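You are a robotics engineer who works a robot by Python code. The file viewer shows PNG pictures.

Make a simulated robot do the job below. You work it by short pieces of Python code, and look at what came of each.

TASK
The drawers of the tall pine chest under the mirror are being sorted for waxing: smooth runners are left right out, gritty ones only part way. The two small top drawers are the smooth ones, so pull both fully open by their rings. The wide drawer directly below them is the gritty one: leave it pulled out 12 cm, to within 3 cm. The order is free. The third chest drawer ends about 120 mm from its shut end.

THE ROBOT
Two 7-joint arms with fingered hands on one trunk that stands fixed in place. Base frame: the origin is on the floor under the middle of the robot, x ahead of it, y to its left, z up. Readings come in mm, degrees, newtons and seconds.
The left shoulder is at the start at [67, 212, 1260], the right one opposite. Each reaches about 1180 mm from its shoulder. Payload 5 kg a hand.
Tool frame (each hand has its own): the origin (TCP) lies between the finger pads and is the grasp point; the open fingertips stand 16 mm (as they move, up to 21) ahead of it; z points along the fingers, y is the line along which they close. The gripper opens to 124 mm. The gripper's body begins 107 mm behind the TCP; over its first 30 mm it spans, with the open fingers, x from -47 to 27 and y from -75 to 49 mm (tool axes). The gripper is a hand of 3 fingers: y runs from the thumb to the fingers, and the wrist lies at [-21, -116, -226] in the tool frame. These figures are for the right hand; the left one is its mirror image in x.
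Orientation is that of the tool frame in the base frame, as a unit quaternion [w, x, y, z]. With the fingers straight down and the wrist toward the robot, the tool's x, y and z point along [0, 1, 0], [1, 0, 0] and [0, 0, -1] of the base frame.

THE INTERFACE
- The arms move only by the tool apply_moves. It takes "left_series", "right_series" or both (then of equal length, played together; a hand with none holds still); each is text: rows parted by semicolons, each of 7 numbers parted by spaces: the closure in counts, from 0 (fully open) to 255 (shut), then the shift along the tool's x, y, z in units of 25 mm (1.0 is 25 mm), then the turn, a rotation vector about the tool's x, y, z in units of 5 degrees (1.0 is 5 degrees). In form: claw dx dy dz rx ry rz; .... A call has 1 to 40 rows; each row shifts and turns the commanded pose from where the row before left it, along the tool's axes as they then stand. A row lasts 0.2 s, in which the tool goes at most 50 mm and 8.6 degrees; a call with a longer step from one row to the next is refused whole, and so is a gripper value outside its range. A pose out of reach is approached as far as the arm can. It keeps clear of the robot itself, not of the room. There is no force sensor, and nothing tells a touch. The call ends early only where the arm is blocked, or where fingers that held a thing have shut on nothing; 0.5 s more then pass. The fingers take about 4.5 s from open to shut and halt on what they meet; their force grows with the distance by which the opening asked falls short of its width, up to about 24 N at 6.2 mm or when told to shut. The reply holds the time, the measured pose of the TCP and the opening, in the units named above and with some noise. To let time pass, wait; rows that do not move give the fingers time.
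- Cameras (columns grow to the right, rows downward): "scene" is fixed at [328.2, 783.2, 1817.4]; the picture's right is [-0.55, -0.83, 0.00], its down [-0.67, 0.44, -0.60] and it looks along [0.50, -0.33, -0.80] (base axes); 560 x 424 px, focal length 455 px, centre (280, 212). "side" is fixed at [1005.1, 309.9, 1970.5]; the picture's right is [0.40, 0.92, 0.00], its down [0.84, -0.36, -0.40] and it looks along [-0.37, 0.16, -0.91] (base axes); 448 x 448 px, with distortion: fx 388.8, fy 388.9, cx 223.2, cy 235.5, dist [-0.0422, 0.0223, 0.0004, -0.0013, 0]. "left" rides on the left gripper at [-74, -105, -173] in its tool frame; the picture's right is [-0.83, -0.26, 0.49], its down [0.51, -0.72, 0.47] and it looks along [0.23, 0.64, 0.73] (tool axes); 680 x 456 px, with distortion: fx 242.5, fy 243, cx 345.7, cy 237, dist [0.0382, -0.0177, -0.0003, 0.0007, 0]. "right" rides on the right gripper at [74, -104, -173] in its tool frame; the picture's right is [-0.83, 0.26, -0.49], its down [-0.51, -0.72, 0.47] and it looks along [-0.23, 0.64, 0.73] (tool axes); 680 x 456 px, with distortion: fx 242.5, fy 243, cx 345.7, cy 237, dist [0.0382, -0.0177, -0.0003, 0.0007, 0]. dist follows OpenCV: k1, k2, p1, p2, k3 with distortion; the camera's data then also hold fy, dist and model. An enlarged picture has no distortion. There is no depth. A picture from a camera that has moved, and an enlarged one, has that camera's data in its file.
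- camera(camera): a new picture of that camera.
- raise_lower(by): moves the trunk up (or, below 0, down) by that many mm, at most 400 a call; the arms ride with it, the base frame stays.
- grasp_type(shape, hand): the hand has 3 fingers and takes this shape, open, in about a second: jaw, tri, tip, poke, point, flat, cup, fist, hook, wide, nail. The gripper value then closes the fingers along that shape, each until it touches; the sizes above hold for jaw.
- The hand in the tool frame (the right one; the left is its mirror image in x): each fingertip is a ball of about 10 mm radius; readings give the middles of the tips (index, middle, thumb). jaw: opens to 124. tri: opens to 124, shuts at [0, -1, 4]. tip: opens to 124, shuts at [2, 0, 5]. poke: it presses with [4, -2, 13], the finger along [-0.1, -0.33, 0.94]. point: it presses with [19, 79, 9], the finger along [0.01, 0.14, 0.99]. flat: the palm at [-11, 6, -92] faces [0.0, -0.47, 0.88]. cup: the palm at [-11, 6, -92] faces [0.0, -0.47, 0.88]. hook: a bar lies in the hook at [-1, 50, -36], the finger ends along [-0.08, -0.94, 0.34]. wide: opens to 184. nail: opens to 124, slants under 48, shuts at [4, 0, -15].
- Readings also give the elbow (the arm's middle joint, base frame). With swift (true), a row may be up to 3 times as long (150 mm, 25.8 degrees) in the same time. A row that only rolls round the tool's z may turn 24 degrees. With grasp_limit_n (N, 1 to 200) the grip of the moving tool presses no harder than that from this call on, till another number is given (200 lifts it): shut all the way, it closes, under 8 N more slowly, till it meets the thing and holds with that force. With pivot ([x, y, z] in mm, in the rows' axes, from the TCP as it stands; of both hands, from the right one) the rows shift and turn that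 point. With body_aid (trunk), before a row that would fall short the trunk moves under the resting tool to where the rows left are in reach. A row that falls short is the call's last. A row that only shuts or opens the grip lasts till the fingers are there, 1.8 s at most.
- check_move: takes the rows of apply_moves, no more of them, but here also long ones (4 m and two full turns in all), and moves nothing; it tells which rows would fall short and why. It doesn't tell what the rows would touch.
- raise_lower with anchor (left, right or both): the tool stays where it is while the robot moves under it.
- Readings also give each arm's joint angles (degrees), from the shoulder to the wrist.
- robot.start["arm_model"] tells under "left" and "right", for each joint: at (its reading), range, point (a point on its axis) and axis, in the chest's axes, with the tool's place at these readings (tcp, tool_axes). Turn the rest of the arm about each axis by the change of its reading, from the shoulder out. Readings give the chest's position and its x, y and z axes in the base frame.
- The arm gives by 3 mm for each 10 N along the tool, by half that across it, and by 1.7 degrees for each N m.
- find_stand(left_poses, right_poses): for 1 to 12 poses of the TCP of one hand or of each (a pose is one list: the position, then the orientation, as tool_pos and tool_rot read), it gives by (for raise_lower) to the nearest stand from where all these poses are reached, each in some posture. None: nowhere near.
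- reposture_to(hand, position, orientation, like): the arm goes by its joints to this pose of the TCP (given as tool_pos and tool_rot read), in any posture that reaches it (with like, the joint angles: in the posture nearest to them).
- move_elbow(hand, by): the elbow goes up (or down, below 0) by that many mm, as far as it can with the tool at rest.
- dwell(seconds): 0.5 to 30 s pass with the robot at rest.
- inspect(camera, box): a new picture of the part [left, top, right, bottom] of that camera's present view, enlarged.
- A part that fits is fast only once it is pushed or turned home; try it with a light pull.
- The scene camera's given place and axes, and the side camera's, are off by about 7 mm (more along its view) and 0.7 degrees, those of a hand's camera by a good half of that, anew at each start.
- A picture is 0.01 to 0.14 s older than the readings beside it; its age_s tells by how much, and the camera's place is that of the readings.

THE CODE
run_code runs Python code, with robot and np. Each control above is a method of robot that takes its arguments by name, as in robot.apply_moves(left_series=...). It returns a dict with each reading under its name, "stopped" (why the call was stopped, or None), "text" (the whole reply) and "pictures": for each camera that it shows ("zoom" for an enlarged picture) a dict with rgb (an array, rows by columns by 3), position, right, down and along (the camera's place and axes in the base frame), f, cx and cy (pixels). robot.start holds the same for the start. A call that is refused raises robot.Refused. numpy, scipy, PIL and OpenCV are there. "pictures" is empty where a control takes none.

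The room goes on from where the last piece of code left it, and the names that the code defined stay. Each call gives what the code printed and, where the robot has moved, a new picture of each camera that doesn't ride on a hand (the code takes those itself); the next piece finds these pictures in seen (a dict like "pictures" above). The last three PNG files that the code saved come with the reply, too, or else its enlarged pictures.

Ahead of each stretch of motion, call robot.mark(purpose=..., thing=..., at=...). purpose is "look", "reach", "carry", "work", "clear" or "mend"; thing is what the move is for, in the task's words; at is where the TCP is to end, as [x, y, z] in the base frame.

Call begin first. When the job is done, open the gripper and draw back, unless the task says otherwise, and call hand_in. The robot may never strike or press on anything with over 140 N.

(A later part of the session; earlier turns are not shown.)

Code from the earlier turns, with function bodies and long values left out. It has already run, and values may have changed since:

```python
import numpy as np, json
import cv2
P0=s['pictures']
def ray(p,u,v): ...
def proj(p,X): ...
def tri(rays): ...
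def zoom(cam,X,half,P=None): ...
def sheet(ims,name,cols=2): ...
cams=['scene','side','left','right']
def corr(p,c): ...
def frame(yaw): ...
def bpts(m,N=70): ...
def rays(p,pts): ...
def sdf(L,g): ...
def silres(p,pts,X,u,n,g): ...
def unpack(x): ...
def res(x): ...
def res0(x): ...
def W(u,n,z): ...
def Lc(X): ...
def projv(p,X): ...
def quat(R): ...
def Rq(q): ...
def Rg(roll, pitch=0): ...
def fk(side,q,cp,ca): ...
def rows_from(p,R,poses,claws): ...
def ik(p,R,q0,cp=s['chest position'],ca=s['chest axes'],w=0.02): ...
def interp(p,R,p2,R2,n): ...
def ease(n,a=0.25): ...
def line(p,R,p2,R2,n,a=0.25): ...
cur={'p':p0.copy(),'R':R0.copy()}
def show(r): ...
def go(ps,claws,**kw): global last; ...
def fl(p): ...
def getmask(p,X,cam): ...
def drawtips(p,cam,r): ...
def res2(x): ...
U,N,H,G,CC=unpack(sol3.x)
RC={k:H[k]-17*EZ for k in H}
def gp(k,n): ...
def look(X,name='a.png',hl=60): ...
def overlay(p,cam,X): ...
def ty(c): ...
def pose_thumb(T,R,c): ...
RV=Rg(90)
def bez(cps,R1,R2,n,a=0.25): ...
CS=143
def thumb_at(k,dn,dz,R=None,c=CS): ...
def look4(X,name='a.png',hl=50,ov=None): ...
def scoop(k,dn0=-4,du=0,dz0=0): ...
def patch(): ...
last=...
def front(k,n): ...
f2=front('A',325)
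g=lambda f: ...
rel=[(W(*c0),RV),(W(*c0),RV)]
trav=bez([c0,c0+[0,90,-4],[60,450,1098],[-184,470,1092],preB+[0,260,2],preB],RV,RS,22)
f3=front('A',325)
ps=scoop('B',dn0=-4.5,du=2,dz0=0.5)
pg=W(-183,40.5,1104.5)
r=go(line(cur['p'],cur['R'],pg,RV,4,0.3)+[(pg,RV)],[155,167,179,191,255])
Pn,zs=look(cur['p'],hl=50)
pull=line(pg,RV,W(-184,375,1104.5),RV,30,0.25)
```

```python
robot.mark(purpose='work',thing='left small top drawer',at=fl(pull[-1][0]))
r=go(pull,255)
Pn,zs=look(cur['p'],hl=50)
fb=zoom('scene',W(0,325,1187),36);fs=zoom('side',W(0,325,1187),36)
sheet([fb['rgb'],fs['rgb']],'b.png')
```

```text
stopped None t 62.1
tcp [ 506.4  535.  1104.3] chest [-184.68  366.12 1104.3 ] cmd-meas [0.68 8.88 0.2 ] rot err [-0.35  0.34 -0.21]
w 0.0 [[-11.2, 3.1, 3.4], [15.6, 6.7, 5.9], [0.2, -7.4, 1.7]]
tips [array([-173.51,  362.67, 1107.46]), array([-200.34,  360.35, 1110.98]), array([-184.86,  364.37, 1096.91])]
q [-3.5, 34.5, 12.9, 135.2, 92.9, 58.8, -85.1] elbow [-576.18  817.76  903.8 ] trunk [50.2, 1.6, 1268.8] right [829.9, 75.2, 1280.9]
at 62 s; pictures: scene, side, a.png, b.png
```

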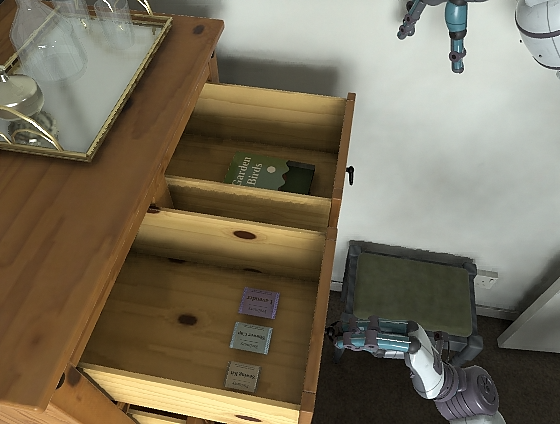

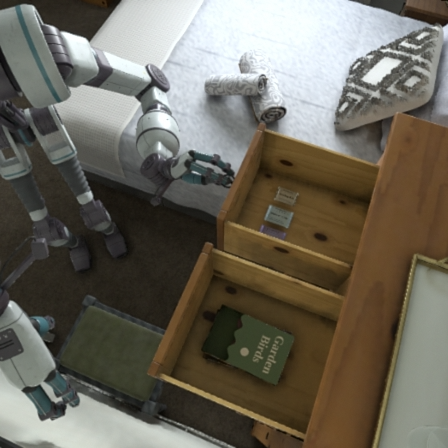

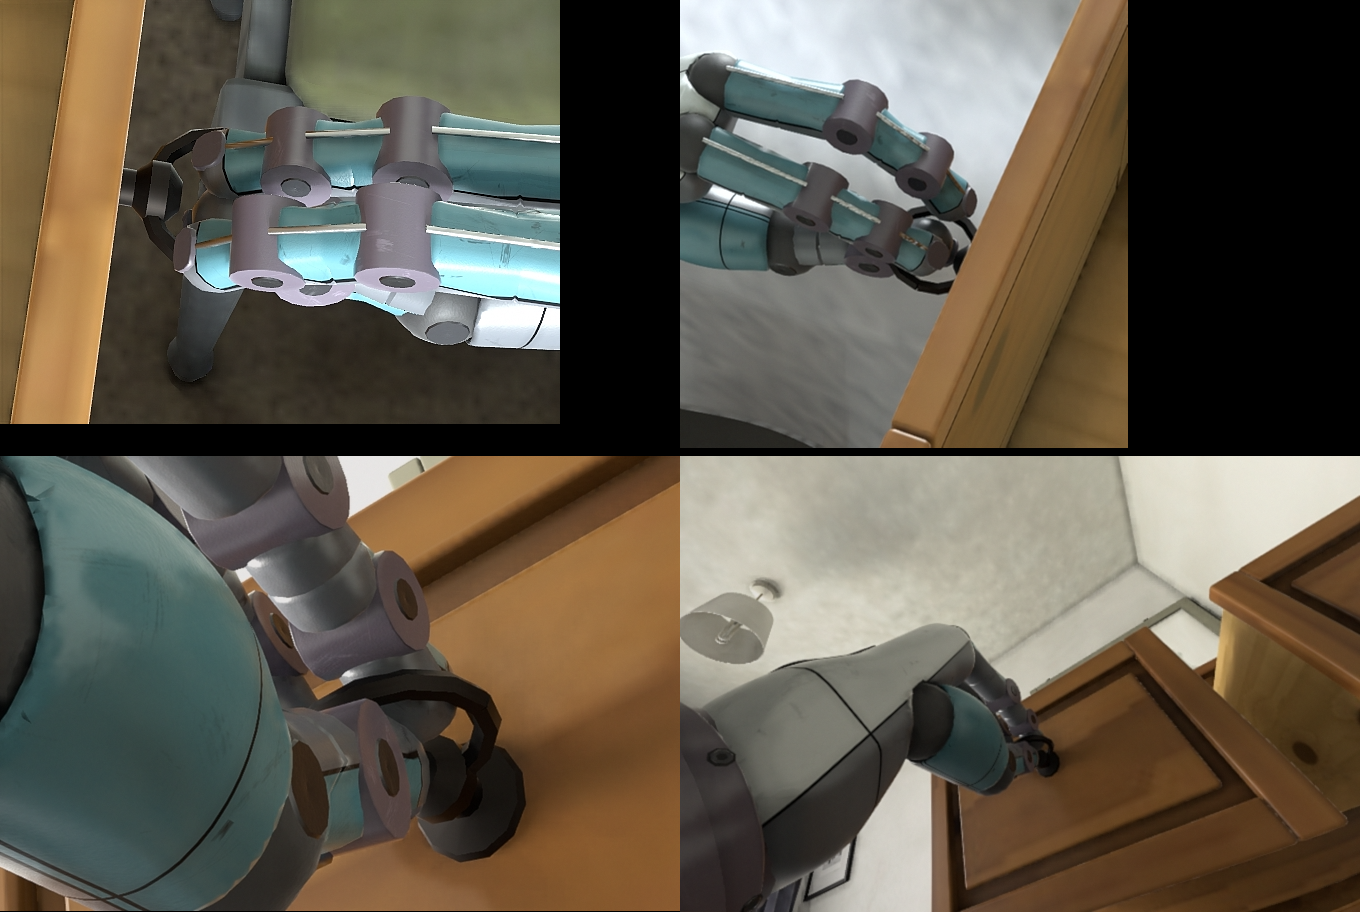

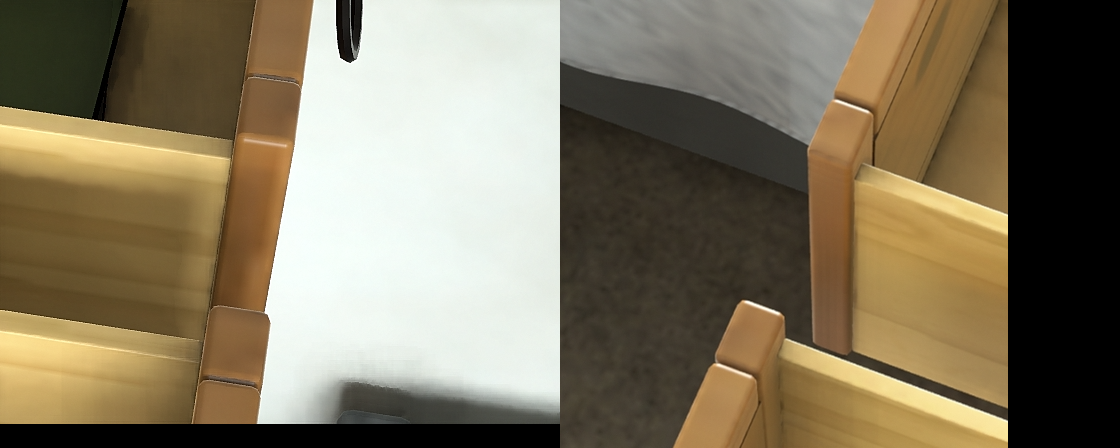

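```python
c0=np.array([-184,368.5,1104.5])
rel=[(W(*c0),RV),(W(*c0),RV)]
back=bez([c0,c0+[0,70,-4],[-150,490,1075]],RV,RV,12,0.3)
t=robot.check_move(left_series=rows_from(cur['p'],cur['R'],rel+back,[100]*14))['text'];print(t)
if t.startswith('every row'):
    robot.mark(purpose='clear',thing='ring of the left small top drawer',at=fl(back[-1][0]))
    r=go(rel+back,[250,165]+[0]*12)
    Pn={c:robot.camera(camera=c)['pictures'][c] for c in cams}
    fb2=zoom('scene',W(0,325,1187),36)
    zc=zoom('left',H['C']+124*N,40,Pn); zw=zoom('scene',W(-300,60,927),45)
    sheet([fb['rgb'],fb2['rgb'],Pn['left']['rgb'],Pn['right']['rgb'],zw['rgb'],zoom('side',W(100,120,927),45)['rgb']],'a.png')
```

```text
every row is in reach
left fingertips at the last pose, as now bent (base frame): [[454.0, 418.0, 1079.0], [437.0, 439.0, 1082.0], [445.0, 425.0, 1068.0]]
stopped None t 66.8
tcp [ 444.1  422.4 1076.4] chest [-149.37  489.86 1076.4 ] cmd-meas [-0.63  0.14 -1.4 ] rot err [-0.02  0.06 -0.26]
w 124.2 [[-9.4, 71.4, 4.6], [16.3, 72.3, 5.2], [0.3, -72.1, 1.2]]
tips [array([-140.3 ,  485.28, 1147.84]), array([-166.  ,  484.7 , 1148.63]), array([-149.35,  488.64, 1004.3 ])]
q [-8.2, 27.2, -0.8, 142.0, 77.9, 64.1, -87.8] elbow [-568.5   897.61  883.4 ] trunk [49.1, 0.9, 1269.0] right [828.4, 73.1, 1281.8]
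at 67 s; pictures: scene, side, a.png
```

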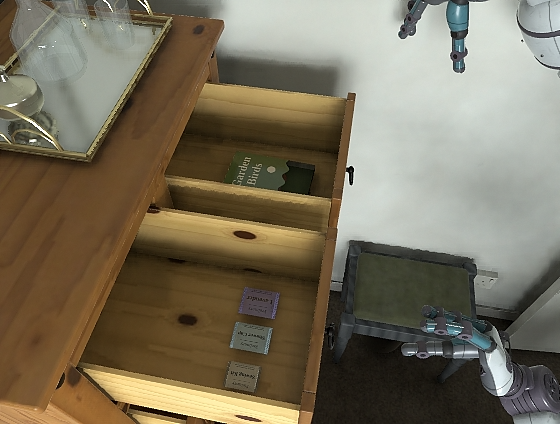

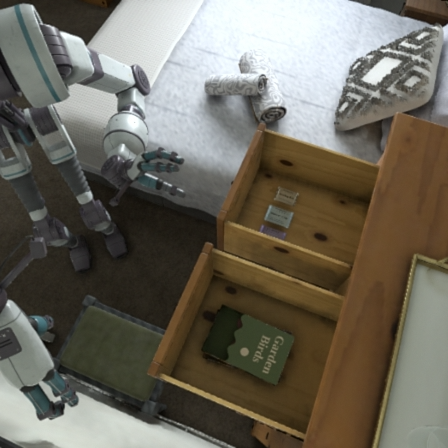

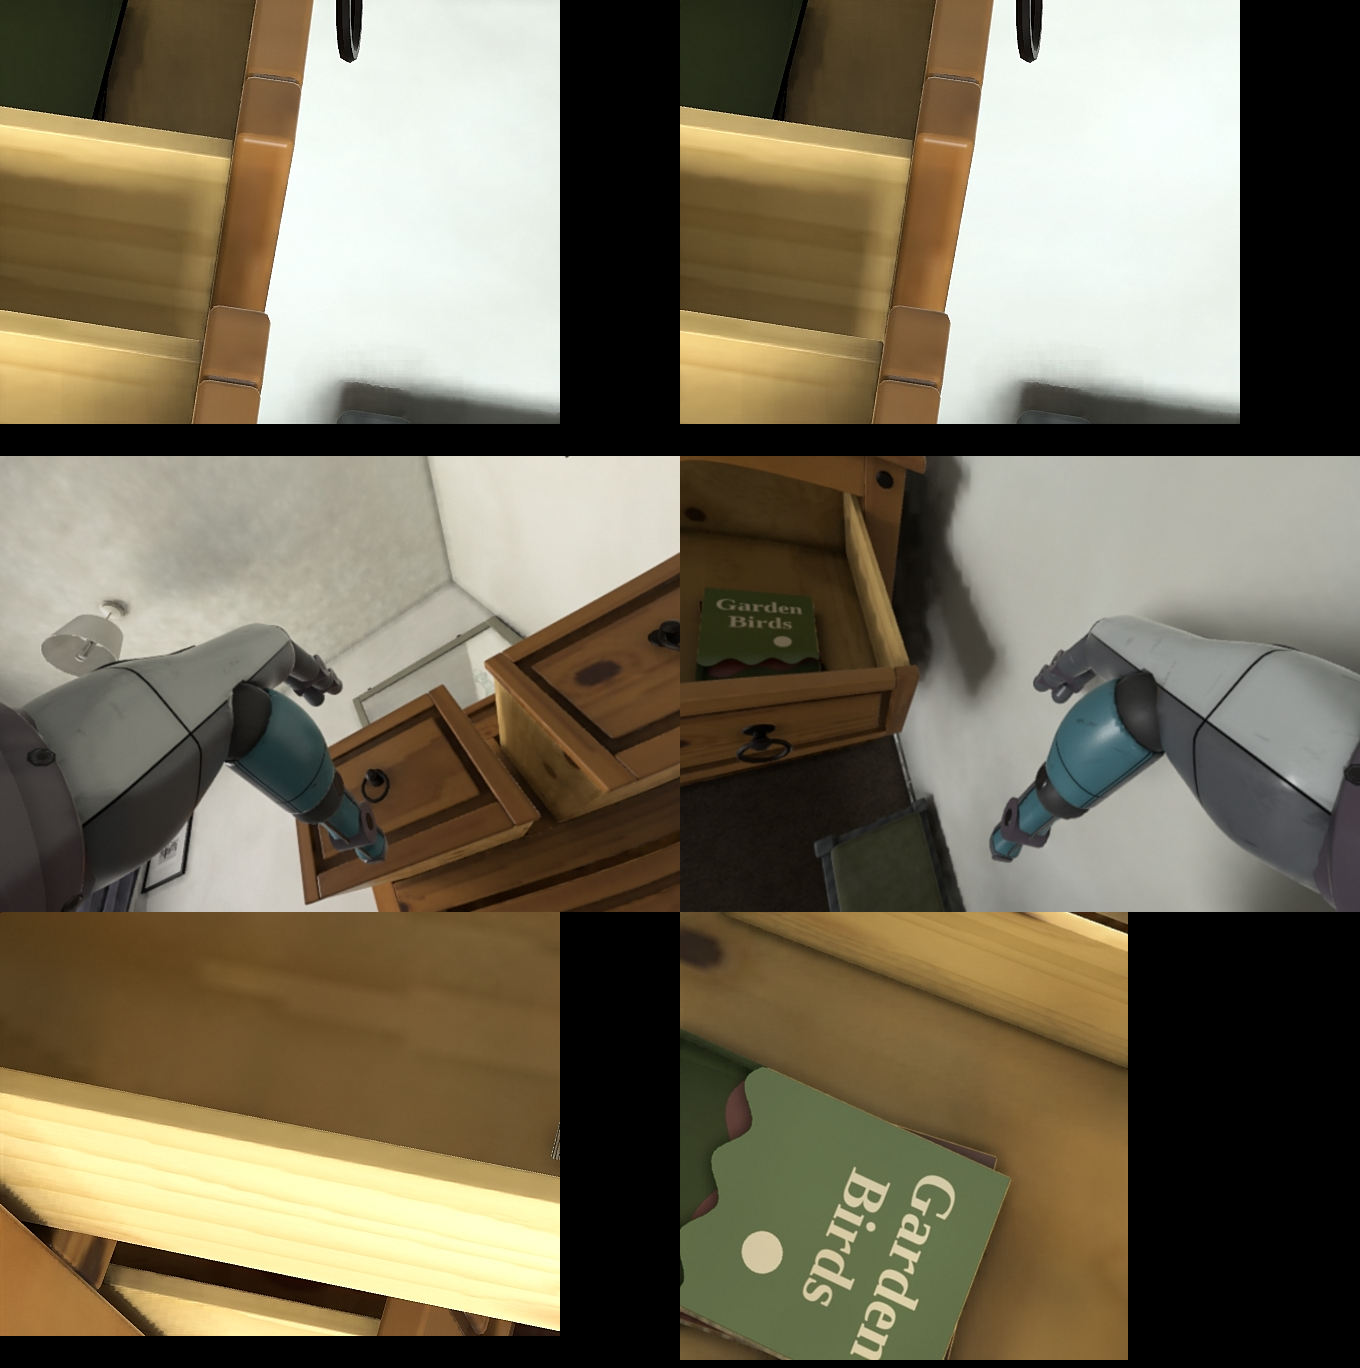

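```python
def hit(p,cam,px,ax,val):
    o,d=ray(corr(p,CC[cam]),*px);o=Lc(o);d=np.array([d@U,d@N,d[2]]);return o+d*(val-o[ax])/d[ax]
print('front board inner/outer edge',hit(zw,'scene',(384,400),2,927),hit(zw,'scene',(436,410),2,927))
zl=zoom('left',W(-333,124,927),36,Pn)
ims=[]
for p,c in((zw,'scene'),(zl,'left')):
    im=p['rgb'].copy()
    for n,col in((90,(255,0,0)),(124,(0,255,0)),(150,(0,0,255))):
        for u in np.arange(-333,-250,6):
            a,b=proj(corr(p,CC[c]),W(u,n,927));cv2.circle(im,(int(a),int(b)),1,col,-1)
    ims.append(im)
sheet(ims+[P0['scene']['rgb'],Pn['scene']['rgb']],'a.png')
```

```text
front board inner/outer edge [-321.2   114.08  927.  ] [-320.96  134.82  927.  ]
at 67 s; pictures: a.png
```

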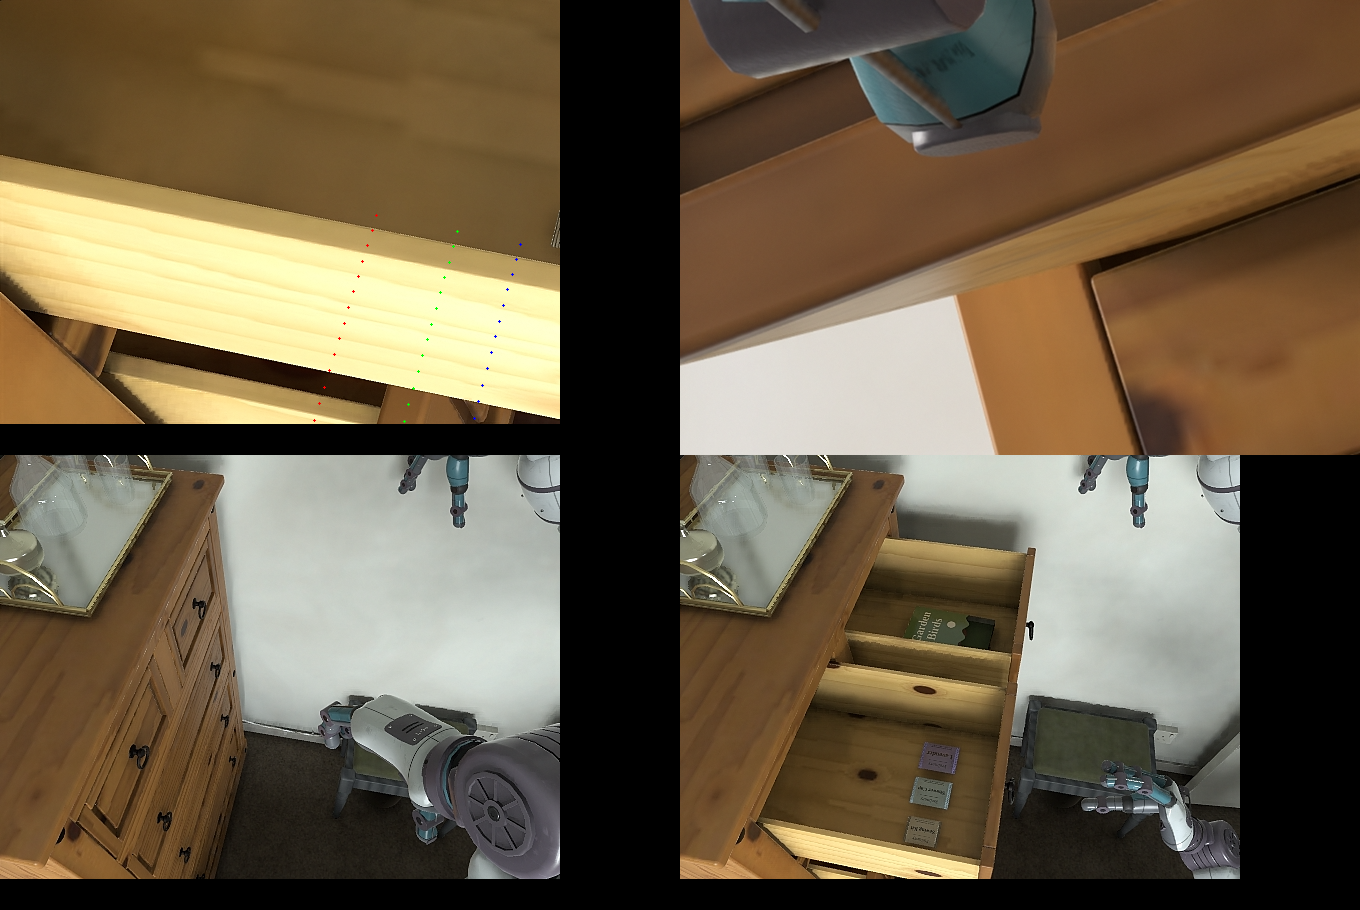

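Request:
hand_in()

```text
Handed in.
```

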